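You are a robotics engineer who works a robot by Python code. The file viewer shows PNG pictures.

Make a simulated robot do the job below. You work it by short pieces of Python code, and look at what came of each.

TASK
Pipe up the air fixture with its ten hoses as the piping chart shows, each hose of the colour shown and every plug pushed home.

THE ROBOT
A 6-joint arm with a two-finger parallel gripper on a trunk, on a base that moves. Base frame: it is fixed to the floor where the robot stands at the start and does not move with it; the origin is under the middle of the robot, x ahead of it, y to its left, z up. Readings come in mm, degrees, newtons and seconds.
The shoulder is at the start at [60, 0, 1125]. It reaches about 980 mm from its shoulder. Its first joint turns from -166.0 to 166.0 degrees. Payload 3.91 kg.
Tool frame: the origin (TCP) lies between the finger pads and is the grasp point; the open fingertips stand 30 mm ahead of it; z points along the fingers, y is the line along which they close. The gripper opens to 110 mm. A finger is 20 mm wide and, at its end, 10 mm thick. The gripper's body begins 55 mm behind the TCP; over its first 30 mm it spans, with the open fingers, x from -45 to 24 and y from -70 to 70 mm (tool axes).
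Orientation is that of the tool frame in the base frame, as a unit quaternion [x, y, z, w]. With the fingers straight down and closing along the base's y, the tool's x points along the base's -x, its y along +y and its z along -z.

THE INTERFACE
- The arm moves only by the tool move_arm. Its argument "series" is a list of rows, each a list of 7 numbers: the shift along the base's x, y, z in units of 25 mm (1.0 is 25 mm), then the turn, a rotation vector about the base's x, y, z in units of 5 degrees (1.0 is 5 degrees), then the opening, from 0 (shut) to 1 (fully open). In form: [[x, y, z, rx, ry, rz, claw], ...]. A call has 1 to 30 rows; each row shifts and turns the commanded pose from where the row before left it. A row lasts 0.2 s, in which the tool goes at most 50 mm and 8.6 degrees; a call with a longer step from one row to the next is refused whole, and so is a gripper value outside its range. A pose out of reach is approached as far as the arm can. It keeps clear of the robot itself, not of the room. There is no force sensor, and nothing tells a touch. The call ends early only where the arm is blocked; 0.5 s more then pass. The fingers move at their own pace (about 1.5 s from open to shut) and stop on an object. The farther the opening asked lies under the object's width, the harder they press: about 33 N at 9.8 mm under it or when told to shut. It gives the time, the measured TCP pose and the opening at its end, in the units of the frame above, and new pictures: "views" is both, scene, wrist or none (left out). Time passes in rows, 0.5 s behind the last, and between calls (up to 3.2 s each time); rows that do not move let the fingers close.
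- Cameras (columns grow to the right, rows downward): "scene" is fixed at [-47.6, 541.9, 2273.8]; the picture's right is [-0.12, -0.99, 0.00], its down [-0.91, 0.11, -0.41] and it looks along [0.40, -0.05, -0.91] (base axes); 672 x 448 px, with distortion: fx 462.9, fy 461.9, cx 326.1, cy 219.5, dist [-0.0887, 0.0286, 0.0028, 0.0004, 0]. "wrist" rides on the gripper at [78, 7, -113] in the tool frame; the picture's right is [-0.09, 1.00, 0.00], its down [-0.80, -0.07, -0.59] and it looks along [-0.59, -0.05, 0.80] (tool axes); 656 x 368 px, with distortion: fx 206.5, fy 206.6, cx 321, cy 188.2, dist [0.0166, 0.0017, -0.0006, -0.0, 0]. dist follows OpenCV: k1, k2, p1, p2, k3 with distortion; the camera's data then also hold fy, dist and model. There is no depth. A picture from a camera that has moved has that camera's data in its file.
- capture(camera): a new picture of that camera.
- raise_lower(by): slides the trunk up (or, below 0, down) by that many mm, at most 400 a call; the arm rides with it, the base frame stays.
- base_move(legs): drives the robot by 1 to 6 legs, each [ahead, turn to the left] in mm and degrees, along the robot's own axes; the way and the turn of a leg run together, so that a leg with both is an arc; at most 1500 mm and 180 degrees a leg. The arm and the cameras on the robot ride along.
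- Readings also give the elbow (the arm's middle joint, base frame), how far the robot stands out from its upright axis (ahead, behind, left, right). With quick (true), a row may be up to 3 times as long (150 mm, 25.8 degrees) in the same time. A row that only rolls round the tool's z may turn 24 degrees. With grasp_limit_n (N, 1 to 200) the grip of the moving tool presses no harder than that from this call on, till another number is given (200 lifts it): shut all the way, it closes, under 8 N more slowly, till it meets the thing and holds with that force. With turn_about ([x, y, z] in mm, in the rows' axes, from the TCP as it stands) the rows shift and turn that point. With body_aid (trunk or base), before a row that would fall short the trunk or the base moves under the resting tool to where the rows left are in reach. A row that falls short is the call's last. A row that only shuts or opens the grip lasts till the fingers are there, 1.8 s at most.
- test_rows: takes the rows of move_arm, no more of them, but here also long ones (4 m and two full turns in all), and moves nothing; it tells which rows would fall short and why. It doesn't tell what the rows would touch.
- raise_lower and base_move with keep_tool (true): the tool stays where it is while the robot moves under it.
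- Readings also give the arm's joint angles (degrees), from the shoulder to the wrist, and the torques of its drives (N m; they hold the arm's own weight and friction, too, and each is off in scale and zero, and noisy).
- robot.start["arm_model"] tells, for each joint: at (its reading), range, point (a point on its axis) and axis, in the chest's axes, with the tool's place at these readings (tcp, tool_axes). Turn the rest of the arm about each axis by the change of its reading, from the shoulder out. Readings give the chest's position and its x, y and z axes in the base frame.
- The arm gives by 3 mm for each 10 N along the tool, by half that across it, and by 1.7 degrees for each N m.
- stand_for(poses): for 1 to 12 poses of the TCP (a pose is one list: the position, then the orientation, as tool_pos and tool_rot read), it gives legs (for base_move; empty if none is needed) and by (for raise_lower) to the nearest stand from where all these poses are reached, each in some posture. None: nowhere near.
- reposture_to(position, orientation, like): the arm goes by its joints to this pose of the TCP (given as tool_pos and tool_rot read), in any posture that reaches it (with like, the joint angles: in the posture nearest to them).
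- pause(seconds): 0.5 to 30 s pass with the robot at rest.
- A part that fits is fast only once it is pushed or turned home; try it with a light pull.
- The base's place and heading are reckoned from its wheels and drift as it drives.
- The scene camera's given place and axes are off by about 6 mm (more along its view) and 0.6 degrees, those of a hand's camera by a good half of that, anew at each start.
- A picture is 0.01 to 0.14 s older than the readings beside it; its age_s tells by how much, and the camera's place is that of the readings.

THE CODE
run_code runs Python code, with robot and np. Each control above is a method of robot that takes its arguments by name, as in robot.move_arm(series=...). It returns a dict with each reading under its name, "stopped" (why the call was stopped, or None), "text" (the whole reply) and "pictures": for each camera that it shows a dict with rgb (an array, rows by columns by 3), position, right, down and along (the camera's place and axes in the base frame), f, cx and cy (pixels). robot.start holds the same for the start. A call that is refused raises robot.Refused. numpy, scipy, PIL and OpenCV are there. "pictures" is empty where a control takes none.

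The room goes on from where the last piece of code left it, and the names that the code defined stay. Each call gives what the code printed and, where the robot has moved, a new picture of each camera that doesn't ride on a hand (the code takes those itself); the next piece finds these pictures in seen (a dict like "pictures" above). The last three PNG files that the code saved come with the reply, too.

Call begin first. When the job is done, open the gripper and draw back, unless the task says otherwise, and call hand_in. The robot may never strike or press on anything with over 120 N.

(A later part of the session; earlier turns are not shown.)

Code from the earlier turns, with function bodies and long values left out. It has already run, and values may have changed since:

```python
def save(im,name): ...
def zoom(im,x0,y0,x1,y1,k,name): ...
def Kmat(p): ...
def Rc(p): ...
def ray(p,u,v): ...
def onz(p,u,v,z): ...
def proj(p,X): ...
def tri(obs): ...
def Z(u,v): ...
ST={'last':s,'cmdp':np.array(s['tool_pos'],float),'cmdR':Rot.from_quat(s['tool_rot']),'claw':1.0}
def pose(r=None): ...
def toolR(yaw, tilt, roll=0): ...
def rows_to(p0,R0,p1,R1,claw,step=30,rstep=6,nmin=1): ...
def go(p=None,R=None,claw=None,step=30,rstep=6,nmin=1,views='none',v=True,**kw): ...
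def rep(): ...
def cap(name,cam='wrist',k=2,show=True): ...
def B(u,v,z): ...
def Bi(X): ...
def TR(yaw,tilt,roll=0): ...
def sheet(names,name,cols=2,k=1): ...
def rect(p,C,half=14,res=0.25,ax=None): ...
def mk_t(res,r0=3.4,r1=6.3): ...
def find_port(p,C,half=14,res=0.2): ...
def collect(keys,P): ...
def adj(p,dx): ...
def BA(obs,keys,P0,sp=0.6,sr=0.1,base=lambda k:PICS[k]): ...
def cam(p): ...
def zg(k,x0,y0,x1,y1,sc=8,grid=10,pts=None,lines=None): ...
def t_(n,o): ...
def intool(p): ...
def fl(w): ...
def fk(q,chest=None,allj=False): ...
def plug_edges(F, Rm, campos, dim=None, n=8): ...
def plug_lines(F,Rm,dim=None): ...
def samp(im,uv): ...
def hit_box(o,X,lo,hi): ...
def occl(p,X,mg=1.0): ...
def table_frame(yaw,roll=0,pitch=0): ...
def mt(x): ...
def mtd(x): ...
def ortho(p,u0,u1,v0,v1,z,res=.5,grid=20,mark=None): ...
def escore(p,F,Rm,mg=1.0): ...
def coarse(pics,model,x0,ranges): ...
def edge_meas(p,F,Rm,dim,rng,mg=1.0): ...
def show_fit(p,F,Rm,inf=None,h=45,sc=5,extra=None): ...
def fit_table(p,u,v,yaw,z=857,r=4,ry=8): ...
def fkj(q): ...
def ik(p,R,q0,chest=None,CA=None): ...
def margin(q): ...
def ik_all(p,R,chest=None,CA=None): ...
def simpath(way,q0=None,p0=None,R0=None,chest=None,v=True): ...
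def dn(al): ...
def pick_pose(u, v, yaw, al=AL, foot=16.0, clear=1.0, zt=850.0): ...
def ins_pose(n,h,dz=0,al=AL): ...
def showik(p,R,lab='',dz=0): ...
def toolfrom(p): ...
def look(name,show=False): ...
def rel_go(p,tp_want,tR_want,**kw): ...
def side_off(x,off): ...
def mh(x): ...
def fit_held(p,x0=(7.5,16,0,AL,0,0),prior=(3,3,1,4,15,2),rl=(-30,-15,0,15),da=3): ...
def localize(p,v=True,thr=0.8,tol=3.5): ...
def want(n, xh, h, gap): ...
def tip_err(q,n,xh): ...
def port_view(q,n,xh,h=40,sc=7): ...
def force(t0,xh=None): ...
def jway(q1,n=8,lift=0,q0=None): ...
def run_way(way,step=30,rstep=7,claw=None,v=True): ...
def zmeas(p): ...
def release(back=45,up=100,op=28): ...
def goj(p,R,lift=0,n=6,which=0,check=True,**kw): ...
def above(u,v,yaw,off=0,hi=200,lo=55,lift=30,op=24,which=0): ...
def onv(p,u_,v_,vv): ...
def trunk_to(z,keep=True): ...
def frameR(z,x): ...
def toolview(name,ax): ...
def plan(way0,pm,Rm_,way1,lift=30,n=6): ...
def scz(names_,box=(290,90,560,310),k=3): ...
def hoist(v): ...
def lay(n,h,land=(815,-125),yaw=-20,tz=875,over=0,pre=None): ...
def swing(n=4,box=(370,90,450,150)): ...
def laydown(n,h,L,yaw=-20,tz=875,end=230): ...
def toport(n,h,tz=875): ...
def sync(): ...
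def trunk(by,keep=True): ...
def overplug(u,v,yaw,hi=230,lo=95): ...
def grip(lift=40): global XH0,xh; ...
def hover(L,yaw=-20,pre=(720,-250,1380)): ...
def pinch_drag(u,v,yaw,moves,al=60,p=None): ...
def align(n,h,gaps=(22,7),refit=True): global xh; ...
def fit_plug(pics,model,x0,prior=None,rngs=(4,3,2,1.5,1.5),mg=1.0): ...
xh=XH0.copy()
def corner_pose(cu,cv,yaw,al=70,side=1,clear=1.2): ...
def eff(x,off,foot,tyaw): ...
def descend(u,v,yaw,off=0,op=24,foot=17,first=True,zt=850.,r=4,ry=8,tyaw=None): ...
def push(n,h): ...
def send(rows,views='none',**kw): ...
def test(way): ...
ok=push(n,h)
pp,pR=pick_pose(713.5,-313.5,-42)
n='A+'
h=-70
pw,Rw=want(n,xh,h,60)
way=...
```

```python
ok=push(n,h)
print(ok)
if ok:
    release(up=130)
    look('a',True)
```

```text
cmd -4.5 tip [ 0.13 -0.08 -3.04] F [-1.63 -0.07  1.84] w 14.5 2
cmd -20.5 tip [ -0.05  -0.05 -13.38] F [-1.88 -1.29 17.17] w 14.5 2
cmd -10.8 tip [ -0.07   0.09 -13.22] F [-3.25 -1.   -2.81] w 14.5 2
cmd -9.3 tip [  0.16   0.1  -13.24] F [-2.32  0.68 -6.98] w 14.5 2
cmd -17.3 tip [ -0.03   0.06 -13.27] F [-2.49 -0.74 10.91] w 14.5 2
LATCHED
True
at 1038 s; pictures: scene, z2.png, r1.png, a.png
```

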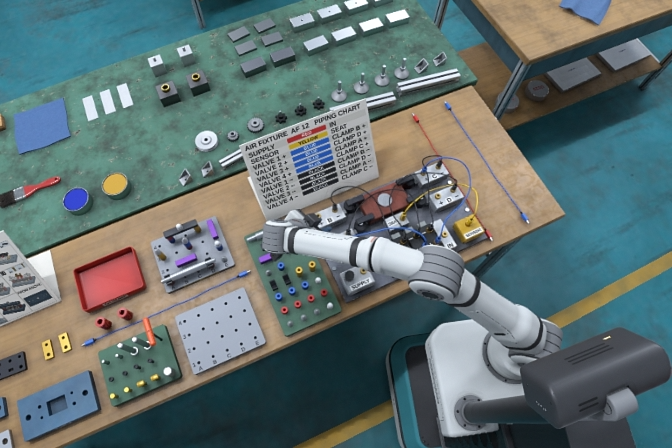

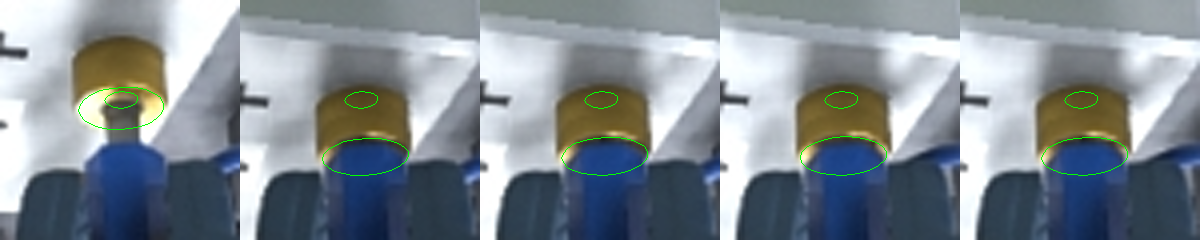

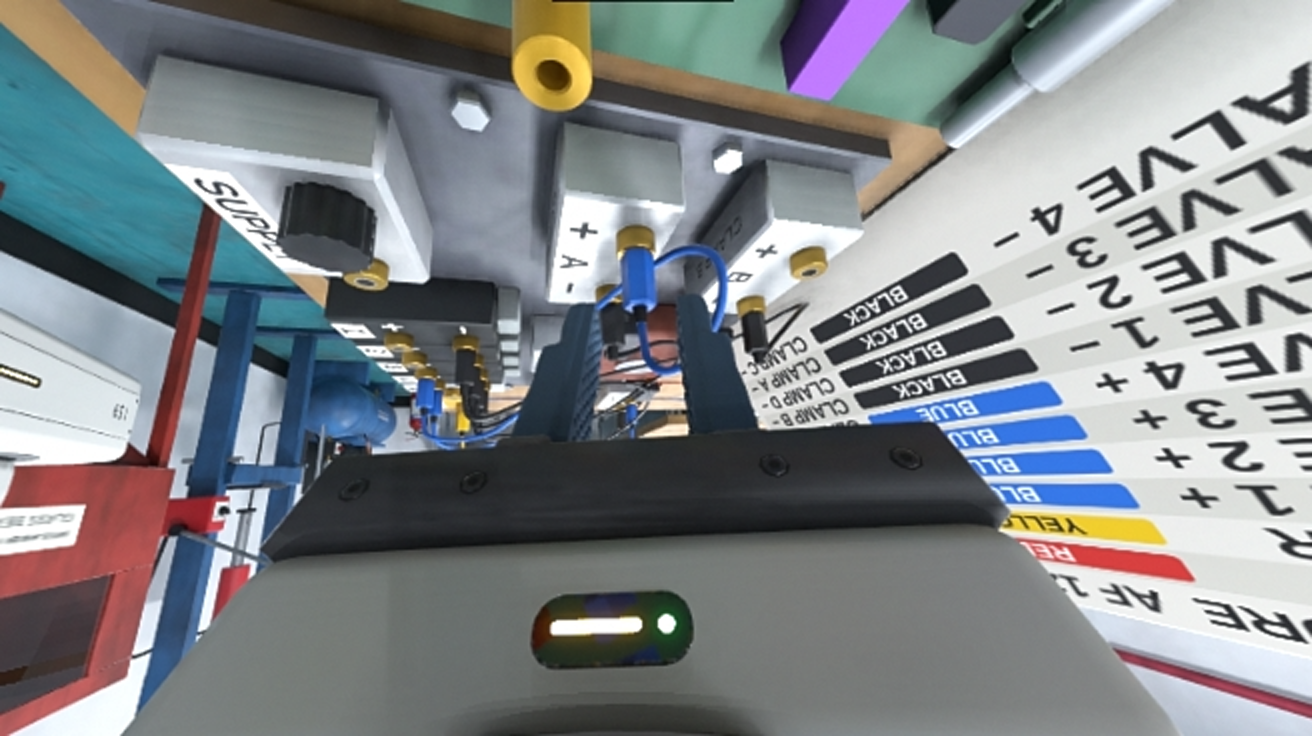

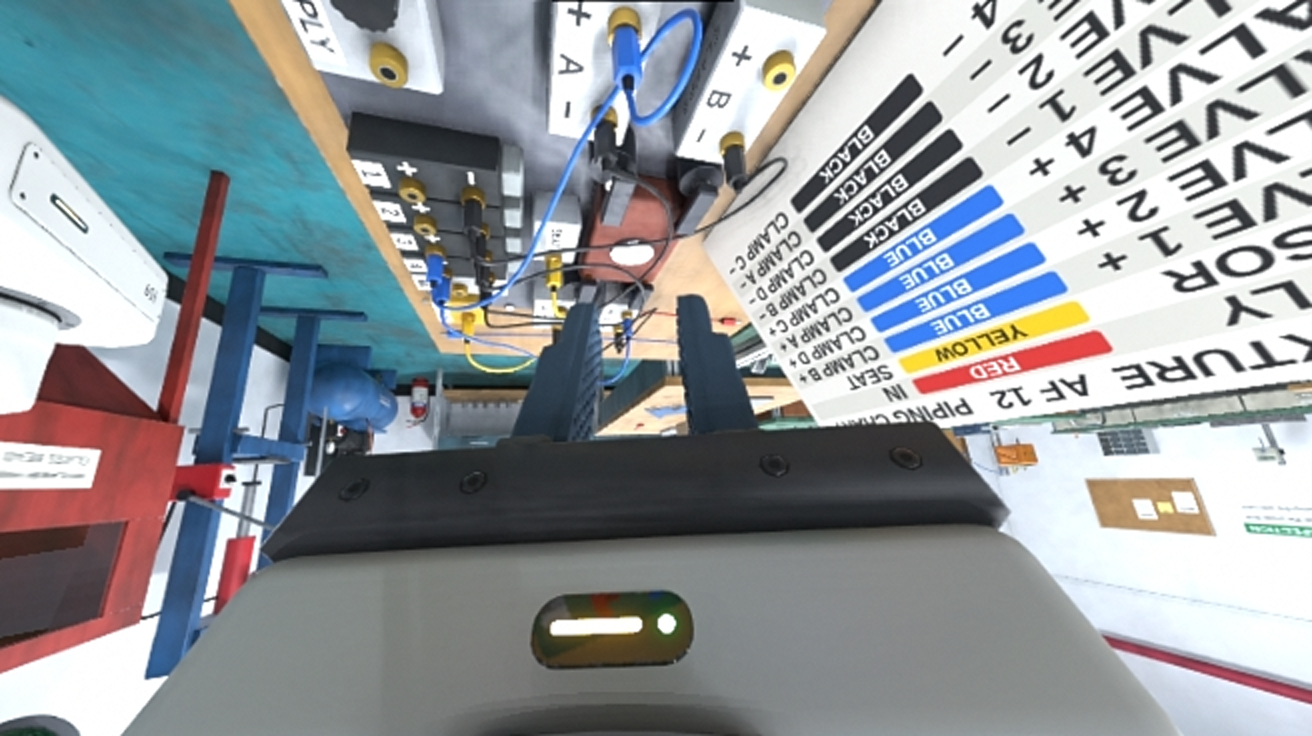

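```python
import inspect
print(Bi(ST['cmdp']).round())
p_=B(560,520,1150);R_=TR(70,25);showik(p_,R_)
goj(p_,R_,lift=30,v=False)
p=look('L1',True);save(ortho(p,420,860,380,1000,857,.7,grid=40),'z.png')
cap('sc','scene',show=False);save(zg('sc',60,200,330,410,5,20),'z1.png')
```

```text
[ 573.  338. 1113.]
 [([-62, 41, 65, 14, 52, -32], 62), ([-62, 41, 65, -166, -52, 148], -2)]
[[567.0, 364.0, 1119.0], [562.0, 395.0, 1125.0], [558.0, 427.0, 1131.0], [556.0, 460.0, 1138.0], [557.0, 491.0, 1144.0], [560.0, 520.0, 1150.0]]
at 1043 s; pictures: scene, L1.png, z.png, z1.png
```

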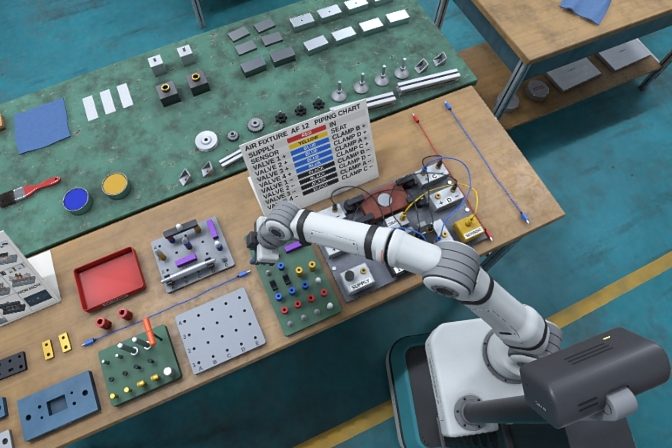

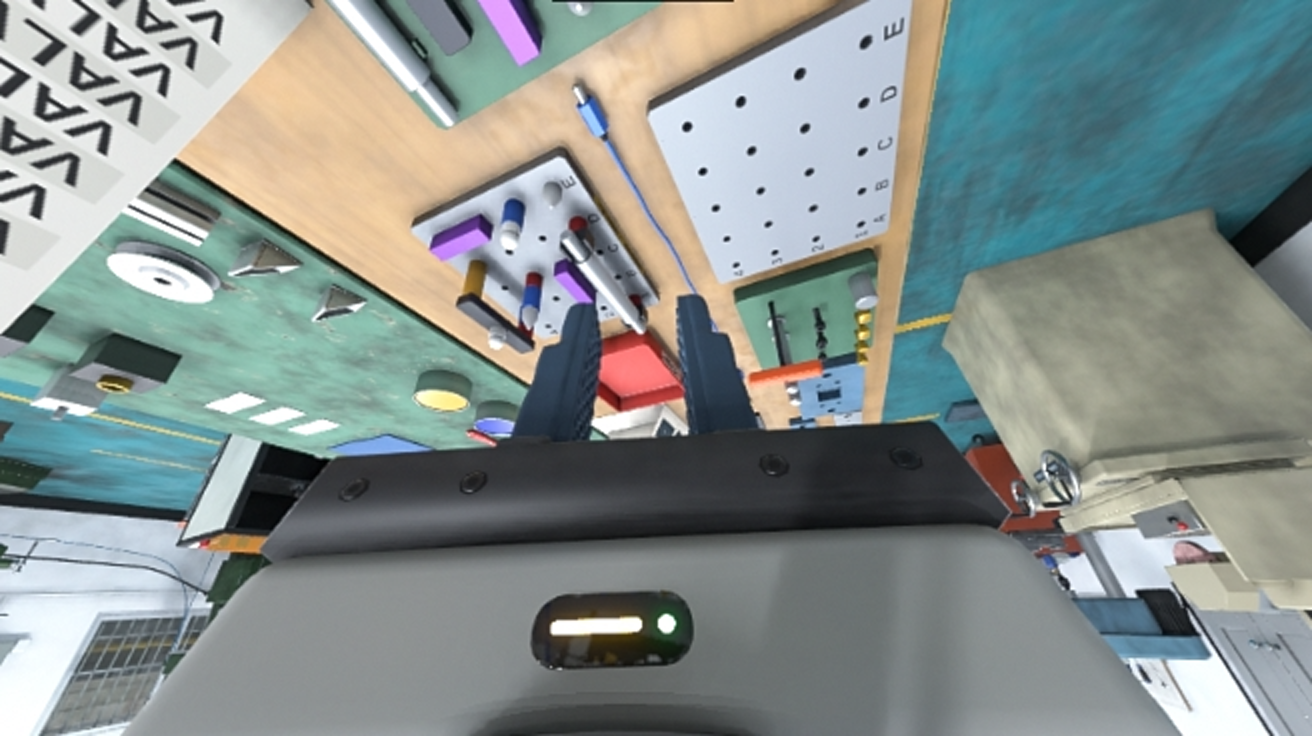

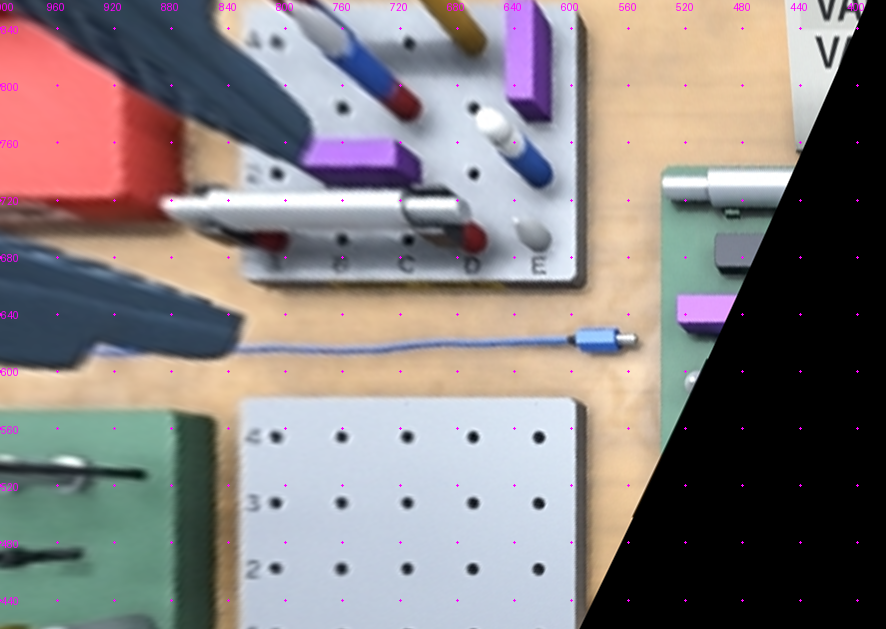

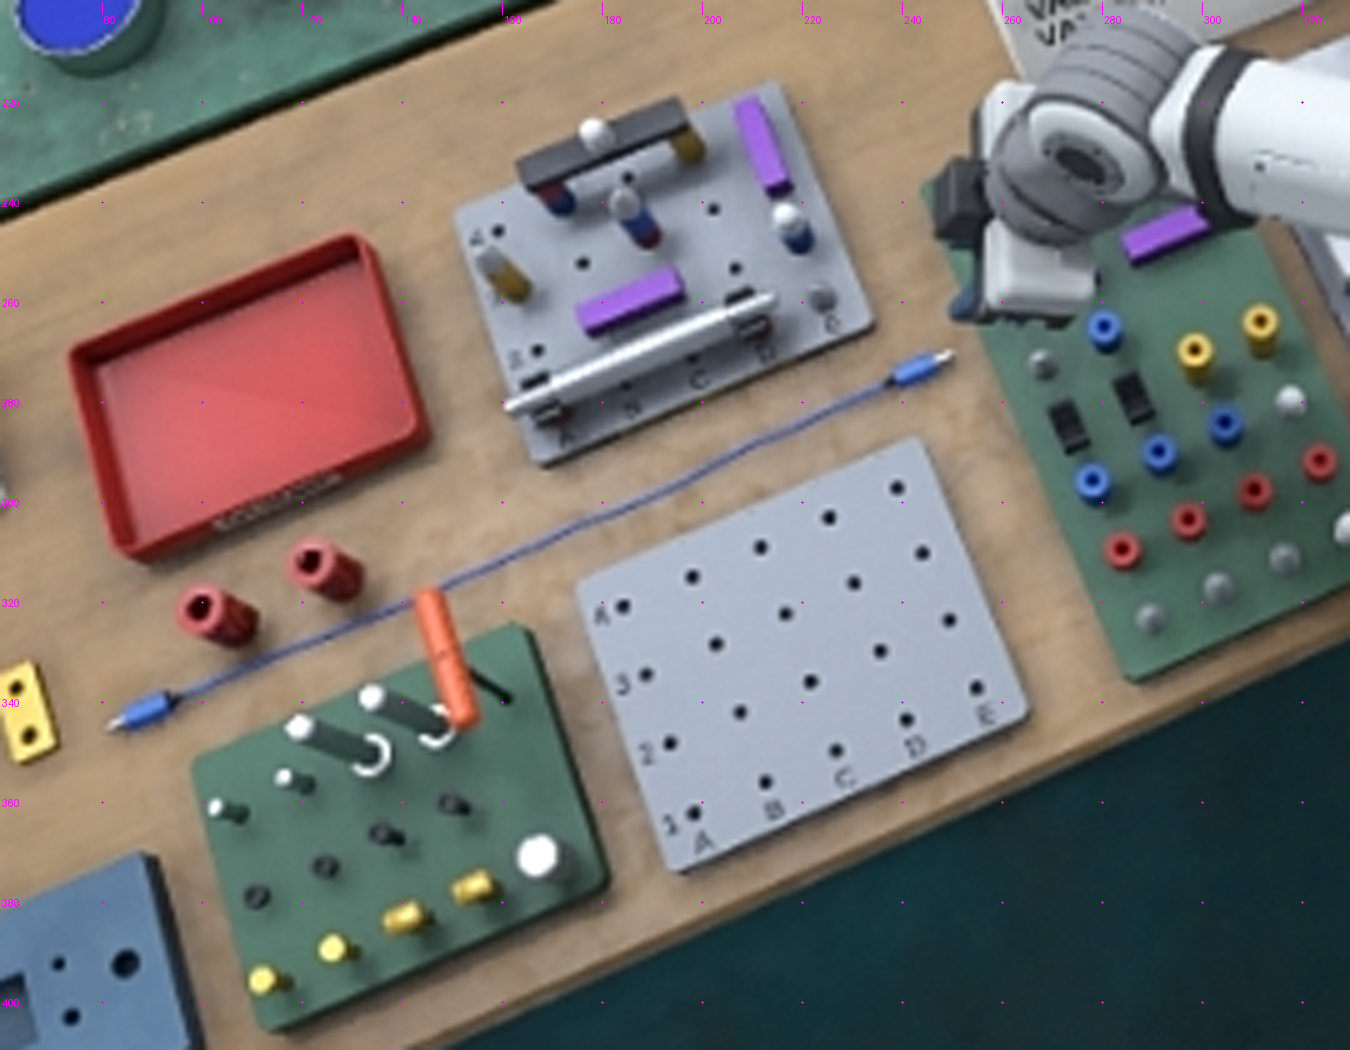

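```python
goj(B(520,150,1200),TR(10,10),lift=20,v=False)
p=look('o1',True)
pp,pR=pick_pose(400.5,-357,180);showik(pp,pR)
q1=ik_all(pp+[0,0,200],pR)[0];way=jway(q1,6,30);print([Bi(a).round().tolist() for a,b in way]);test(way)
```

```text
[[573.0, 455.0, 1172.0], [578.0, 392.0, 1191.0], [574.0, 328.0, 1204.0], [563.0, 266.0, 1209.0], [545.0, 206.0, 1208.0], [520.0, 150.0, 1200.0]]
 [([15, 62, 79, -24, 84, -20], 30), ([15, 62, 79, 156, -84, 160], 8)]
[[546.0, 65.0, 1189.0], [555.0, -25.0, 1176.0], [547.0, -116.0, 1158.0], [523.0, -203.0, 1136.0], [484.0, -285.0, 1110.0], [432.0, -357.0, 1078.0]]
every row is in reach
at 1047 s; pictures: scene, o1.png
```

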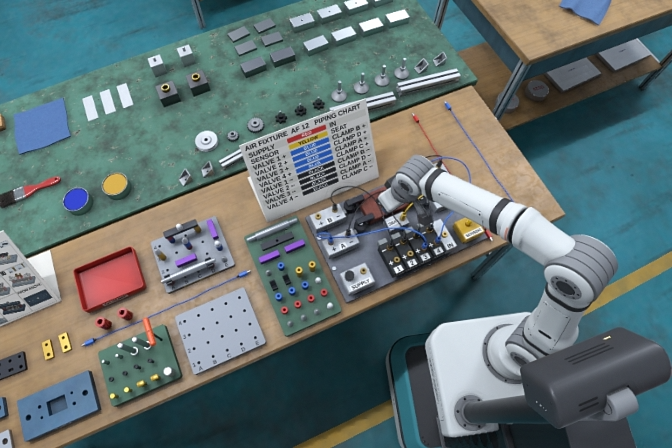

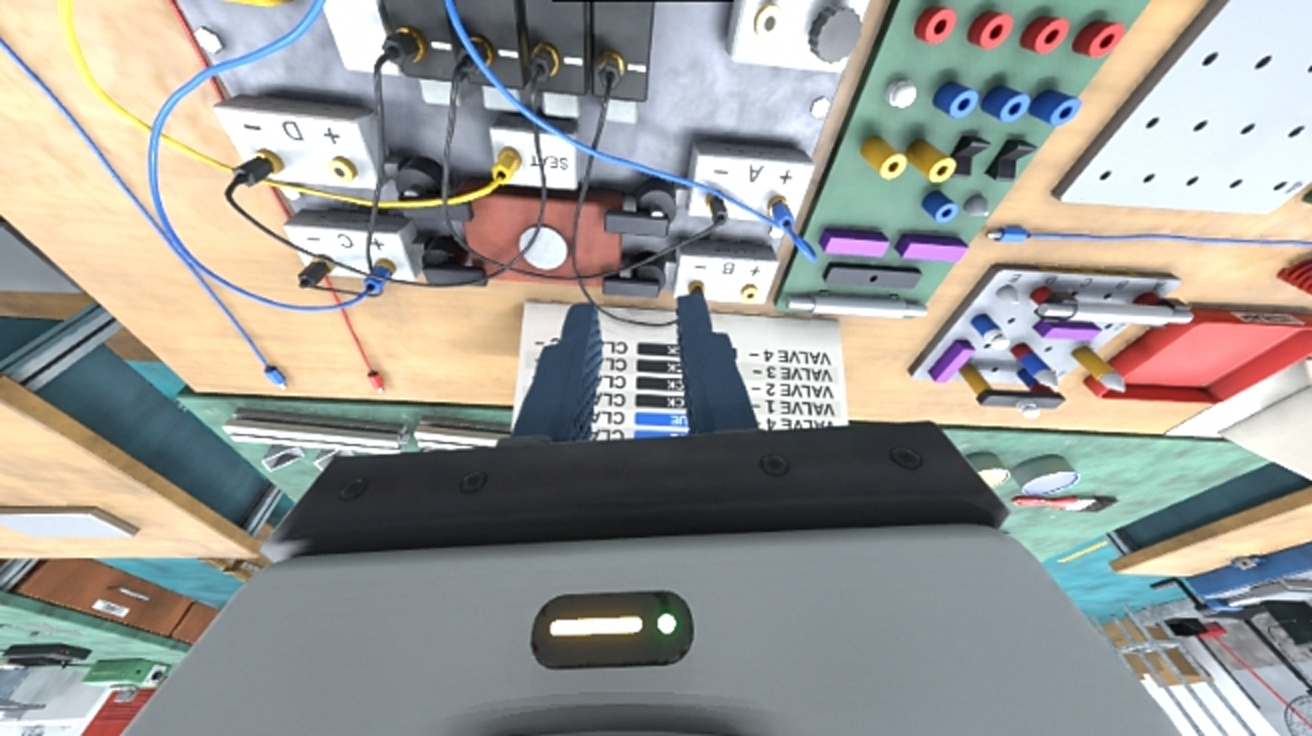

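```python
goj(B(520,-100,1130),TR(0,0),lift=10,v=False)
p1=look('o1',True)
go(B(480,-260,1130),TR(0,0),v=False)
p2=look('o2',True)
save(np.hstack([ortho(p1,400,780,-340,120,960,.7,grid=40),ortho(p2,400,780,-340,120,960,.7,grid=40)]),'z.png')
```

```text
[[530.0, 108.0, 1191.0], [536.0, 66.0, 1183.0], [538.0, 24.0, 1173.0], [536.0, -19.0, 1161.0], [530.0, -60.0, 1146.0], [520.0, -100.0, 1130.0]]
at 1052 s; pictures: scene, o1.png, o2.png, z.png
```

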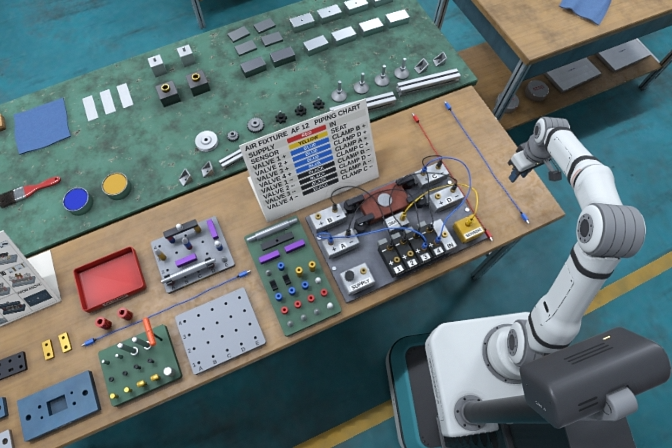

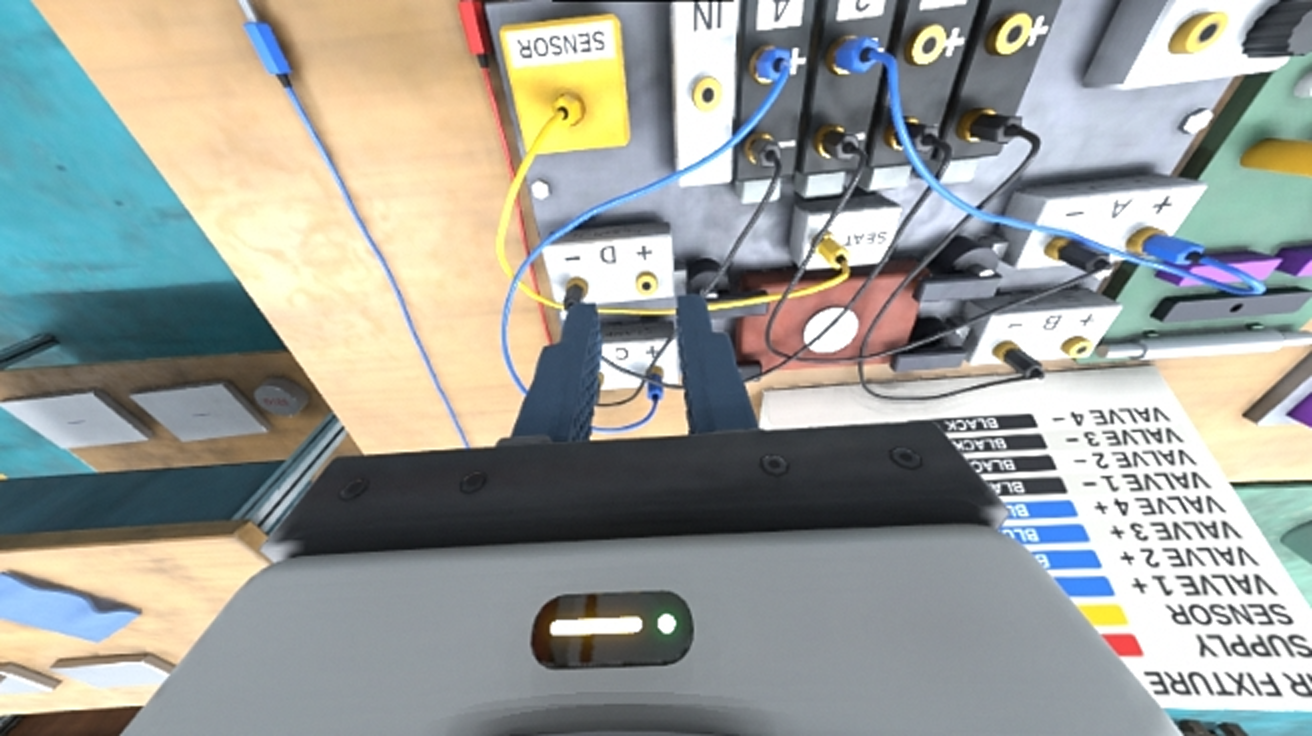

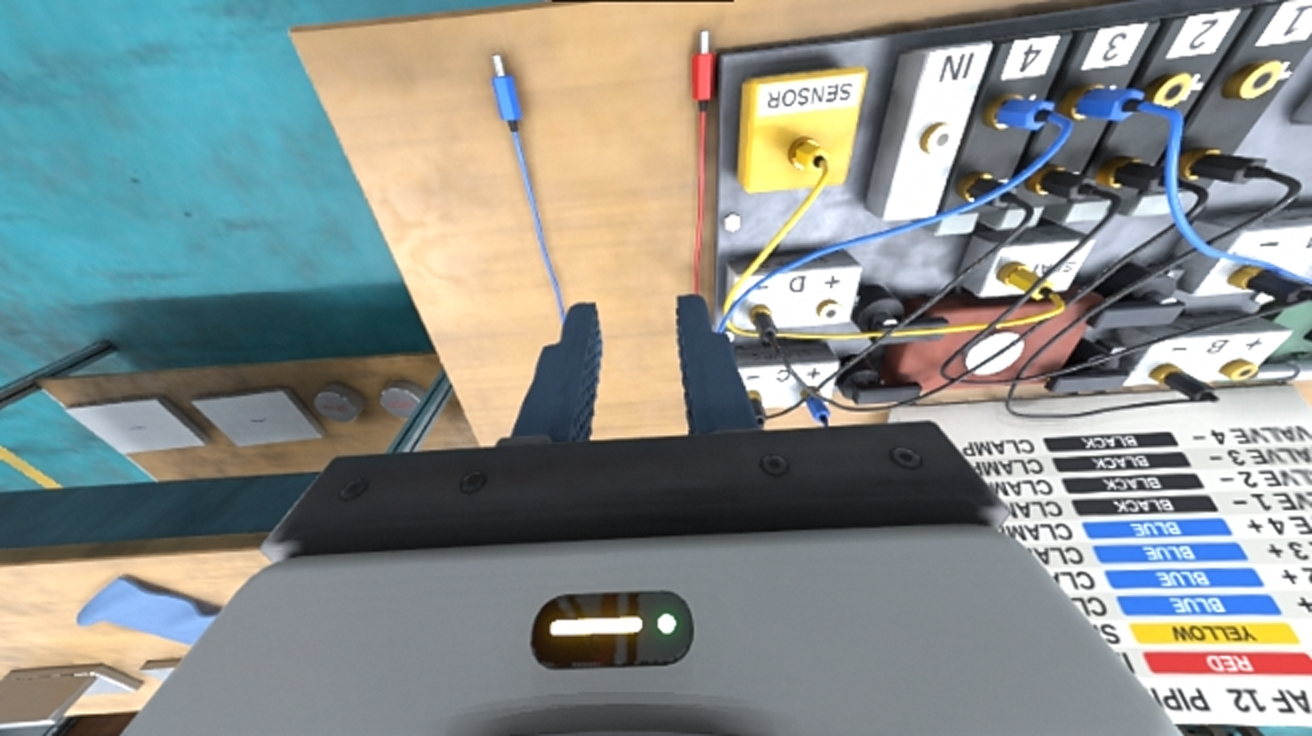

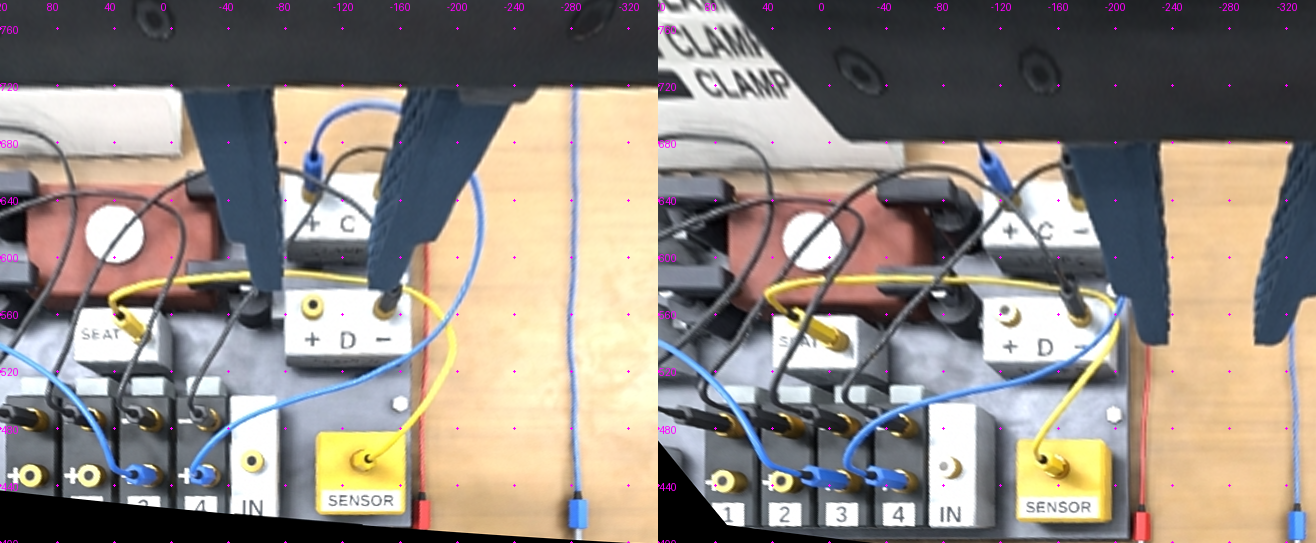

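```python
go(B(600,-130,1130),TR(0,-25),v=False)
p3=look('o3',True)
print(Bi(p1['position']),Bi(p3['position']))
ims=[]
for z in (920,945,970):
    a=ortho(p1,480,720,-240,60,z,.7,grid=40);b=ortho(p3,480,720,-240,60,z,.7,grid=40);ims.append(np.vstack([a,b]))
save(np.hstack(ims),'z.png')
```

```text
[ 442.76  -90.81 1238.66] [ 576.97 -120.71 1260.19]
at 1054 s; pictures: scene, o3.png, z.png
```

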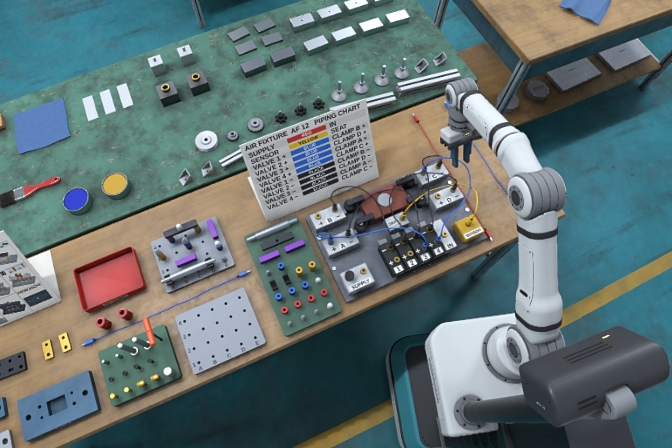

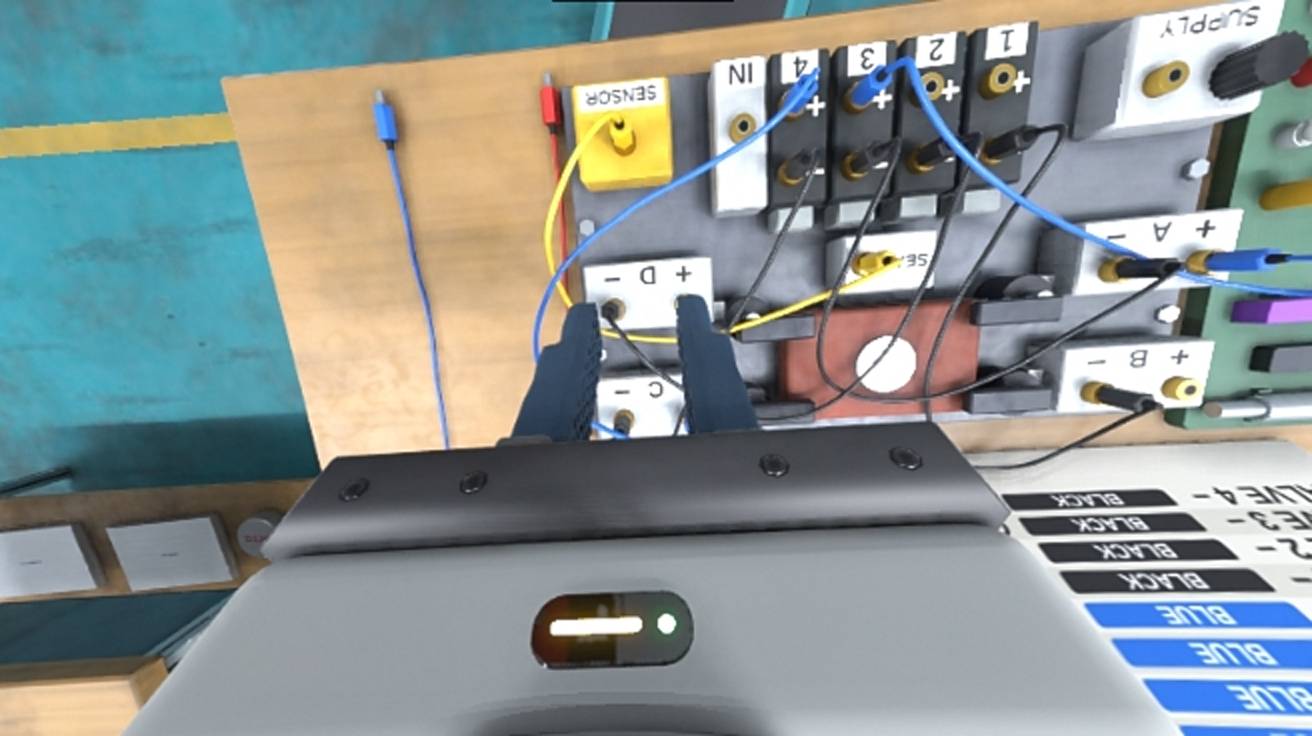

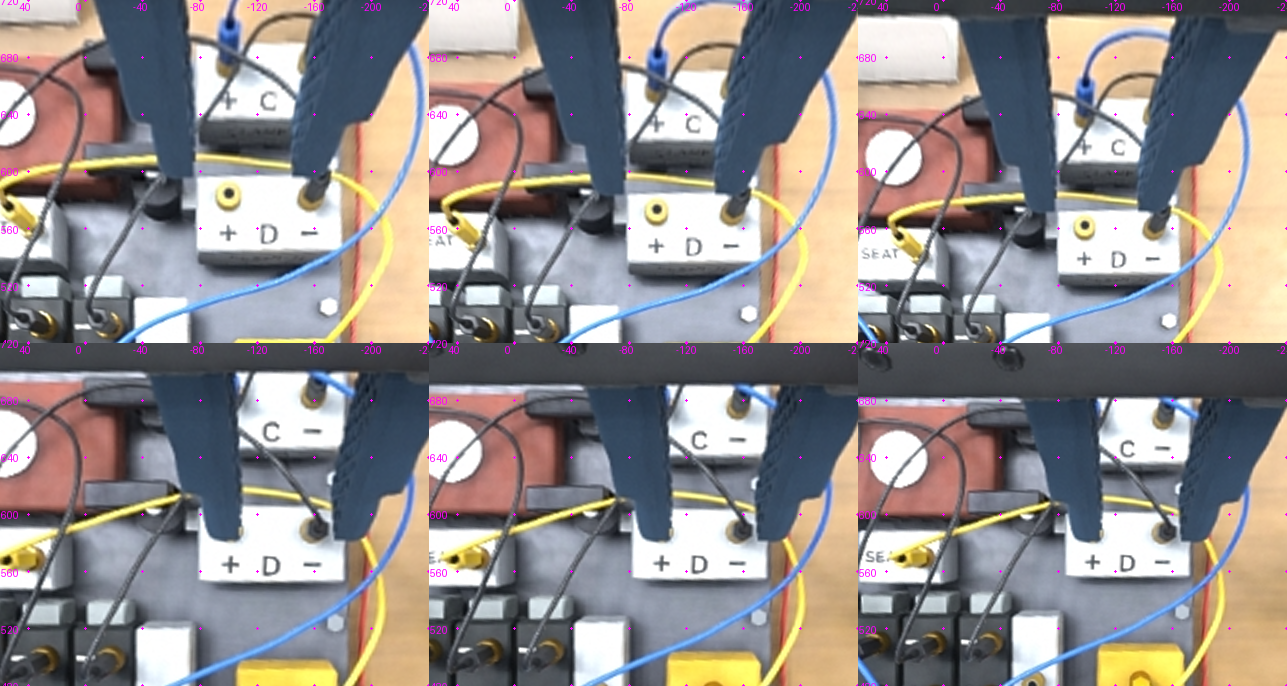

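```python
for hh in (10,0,-10):
    pw,Rw=want('D+',xh,hh,-13)
    for dz in (0,-100,-200): showik(pw,Rw,'D+ h%d dz%d'%(hh,dz),dz)
above(400.5,-357,180)
x,f=descend(400.5,-357,180)
```

```text
D+ h10 dz0 [([-2, 32, 129, 137, 25, -161], 11), ([-2, 32, 129, -43, -25, 19], 17)]
D+ h10 dz-100 [([-2, 19, 128, 102, 17, -123], 19), ([-2, 19, 128, -78, -17, 57], 19)]
D+ h10 dz-200 [([-2, 8, 123, 54, 20, -73], 24), ([-2, 8, 123, -126, -20, 107], 24)]
D+ h0 dz0 [([-5, 32, 131, 160, 23, -171], 1), ([-5, 32, 131, -20, -23, 9], 16)]
D+ h0 dz-100 [([-5, 18, 129, 130, 10, -140], 17), ([-5, 18, 129, -50, -10, 40], 17)]
D+ h0 dz-200 [([-5, 7, 124, 39, 12, -48], 23), ([-5, 7, 124, -141, -12, 132], 23)]
D+ h-10 dz0 [([-9, 32, 131, -177, 23, 179], -13), ([-9, 32, 131, 3, -23, -1], 15)]
D+ h-10 dz-100 [([-9, 17, 130, -172, 8, 173], -8), ([-9, 17, 130, 8, -8, -7], 17)]
D+ h-10 dz-200 [([-9, 7, 124, -7, 9, 8], 22), ([-9, 7, 124, 173, -9, -172], -9)]
[[578.0, -174.0, 1132.0], [554.0, -216.0, 1132.0], [527.0, -256.0, 1127.0], [498.0, -293.0, 1116.0], [466.0, -326.0, 1100.0], [432.0, -357.0, 1078.0]]
t 1058.7 p [ 520.  -210.8  931. ] err [ 0.11 -1.11 -2.02] rerr [ 0.08 -0.02  0.28] w 23.3 q [14.9, 56.7, 0.0, 81.4, -24.4, 87.3, -21.1] chest [-0.3, 0.3, 1124.2]
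fit [ 403.3  -356.65  857.    179.9 ] 78 70
fit [ 401.6  -356.33  857.    179.02] 66 56
fit [ 401.35 -356.98  857.    179.76] 73 63
left to go [-0.38  0.64 -2.57]
touch F [-1.27  0.13  2.73] over bench 0.1
touch F [-1.45  0.33  6.16] over bench 0.4
at 1062 s; pictures: scene, z.png
```

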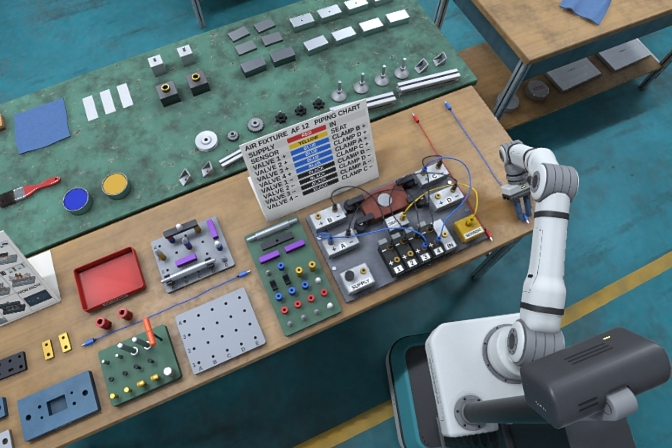

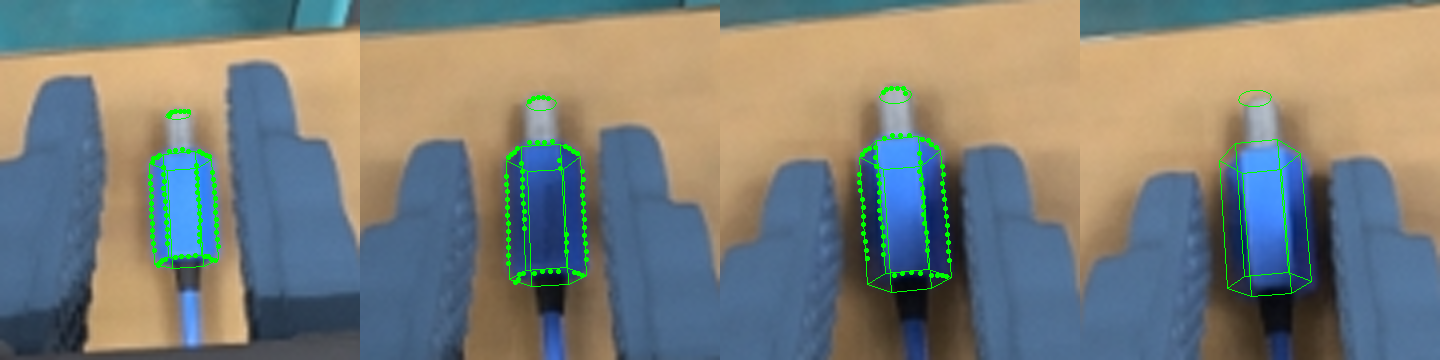

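```python
grip();sync();print(xh)
n='D+';h=-8
way=[(B(450,-357,1000),TR(0,-45)),(B(490,-350,1080),TR(0,-10)),(B(510,-345,1100),TR(-10,15))]
ok,q=simpath(way);assert ok
run_way(way,step=12,rstep=4)
pw,Rw=want(n,xh,h,55)
for dz in (-200,-275): showik(pw,Rw,'',dz);showik(*want(n,xh,h,-13),'',dz);showik(ST['cmdp'],ST['cmdR'],'now',dz)
look('a',True)
```

```text
width 14.4
held [ 7.14 16.35 -0.17 40.18 30.22 -0.09] 50 43 sd [0.24 0.14 0.13 0.27 1.19 0.4 ] tip [14.21 -0.15 47.8 ]
[ 7.14 16.35 -0.17 40.18 30.22 -0.09]
  q [ 15  50   0  81 -22  90 -24] margin 25 err 0.0 jump 2 min|q6| 87
  q [ 18  31   0  91  -6  66 -32] margin 28 err 0.0 jump 3 min|q6| 66
  q [ 21  22   0 103  11  42 -36] margin 44 err 0.0 jump 4 min|q6| 42
t 1069.6 p [ 590.9 -174.8 1100.6] err [ 0.49 -0.05  0.6 ] rerr [-0.07  0.15 -0.08] w 14.4 q [20.8, 22.4, 0.0, 102.5, 10.4, 42.4, -35.2] chest [-0.2, 0.3, 1124.1]
 [([-8, 1, 119, 2, 20, -3], 28), ([-8, 1, 119, -178, -20, 177], -13)]
 [([-8, 7, 125, 5, 9, -6], 22), ([-8, 7, 125, -175, -9, 174], -11)]
now [([21, 15, 81, 8, 71, -30], 44), ([21, 15, 81, -172, -71, 150], -8)]
 [([-8, -2, 110, 1, 32, -2], 36), ([-8, -2, 110, -179, -32, 178], -14)]
 [([-8, 1, 118, 2, 21, -3], 29), ([-8, 1, 118, -178, -21, 177], -13)]
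now [([21, 16, 68, 7, 83, -29], 32), ([21, 16, 68, -173, -83, 151], -8)]
at 1070 s; pictures: scene, z2.png, a.png
```

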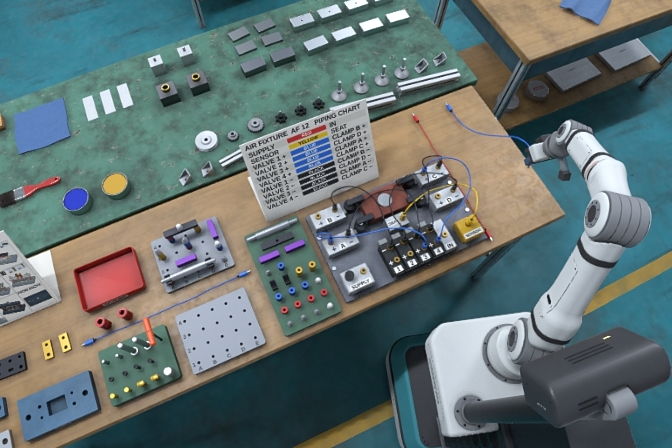

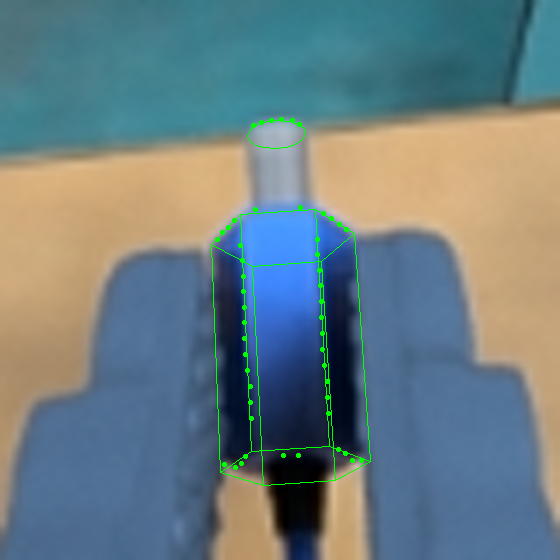

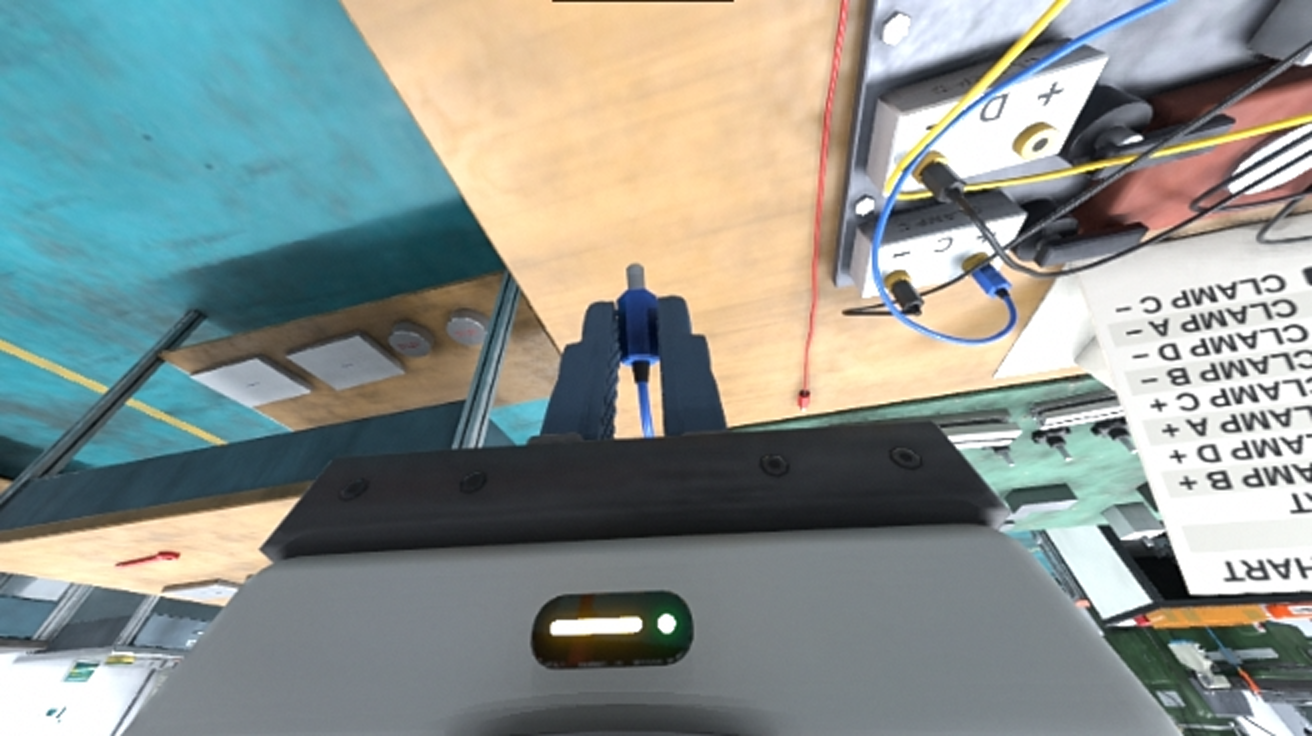

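```python
run_way([(B(440,-350,1105),TR(-10,15))],step=8,rstep=4,v=False)
run_way([(B(510,-300,1105),TR(-10,25))],step=10,rstep=4,v=False)
trunk_to(875)
pw,Rw=want(n,xh,h,55)
way=[(B(560,-190,1105),TR(-10,35)),(pw+[0,0,95],Rw),(pw,Rw)]
ok,q=simpath(way);test(way);assert ok
run_way(way,step=10,rstep=4)
look('a',True)
```

```text
t 1078.3 p [ 578.3 -132.3 1107.3] err [0. 0. 0.] rerr [0. 0. 0.] w 14.4 q [18.5, 6.7, 0.0, 85.4, 11.7, 65.8, -28.9] chest [-0.3, 1.0, 877.6]
  q [  4   1   0  96   9  49 -15] margin 51 err 0.0 jump 3 min|q6| 49
  q [ -8  -3   0 101   1  42  -2] margin 46 err 0.0 jump 4 min|q6| 42
  q [ -8  -1   0 114   2  27  -3] margin 33 err 0.0 jump 4 min|q6| 27
every row is in reach
t 1085.5 p [ 572.9   78.4 1012.4] err [-0.25 -0.19 -1.04] rerr [-0.09  0.03  0.13] w 14.4 q [-8.4, -1.0, 0.0, 113.6, 1.7, 27.4, -2.5] chest [-0.3, 1.0, 877.7]
at 1086 s; pictures: scene, a.png
```

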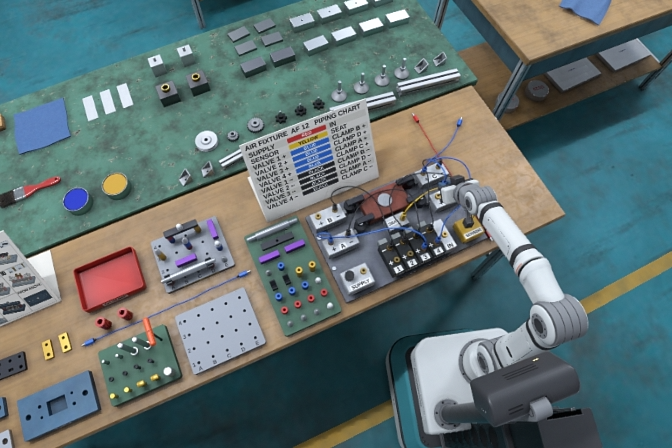

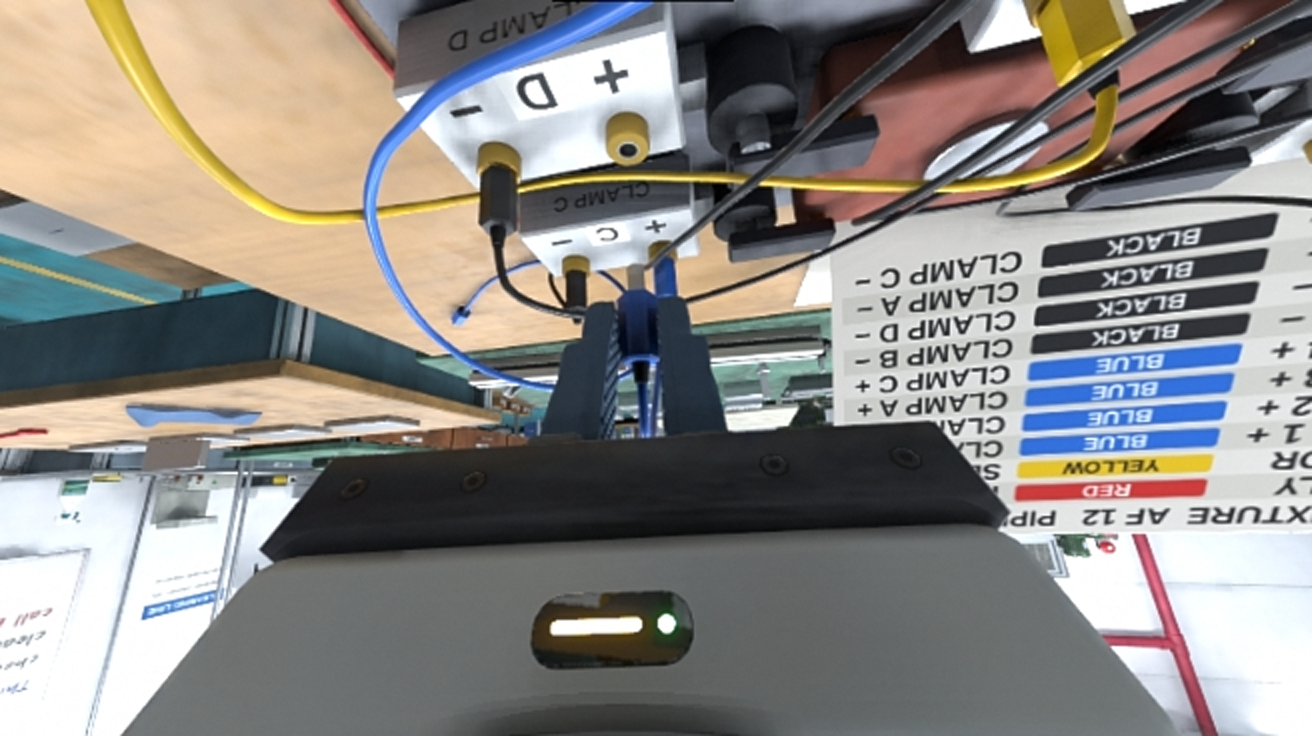

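```python
e=align(n,h);print(e);look('a',True)
```

```text
width 14.4
held [ 7.   16.7   0.04 40.08 28.97  0.02] 45 39 tip [14.32  0.04 48.18]
tip change [0.1  0.19 0.38]
gap 22 tip [-0.34  0.06 20.34] ['D+']
gap 7 tip [0.18 0.01 7.52] []
[0.18 0.01 7.52]
at 1088 s; pictures: scene, z1.png, a.png
```

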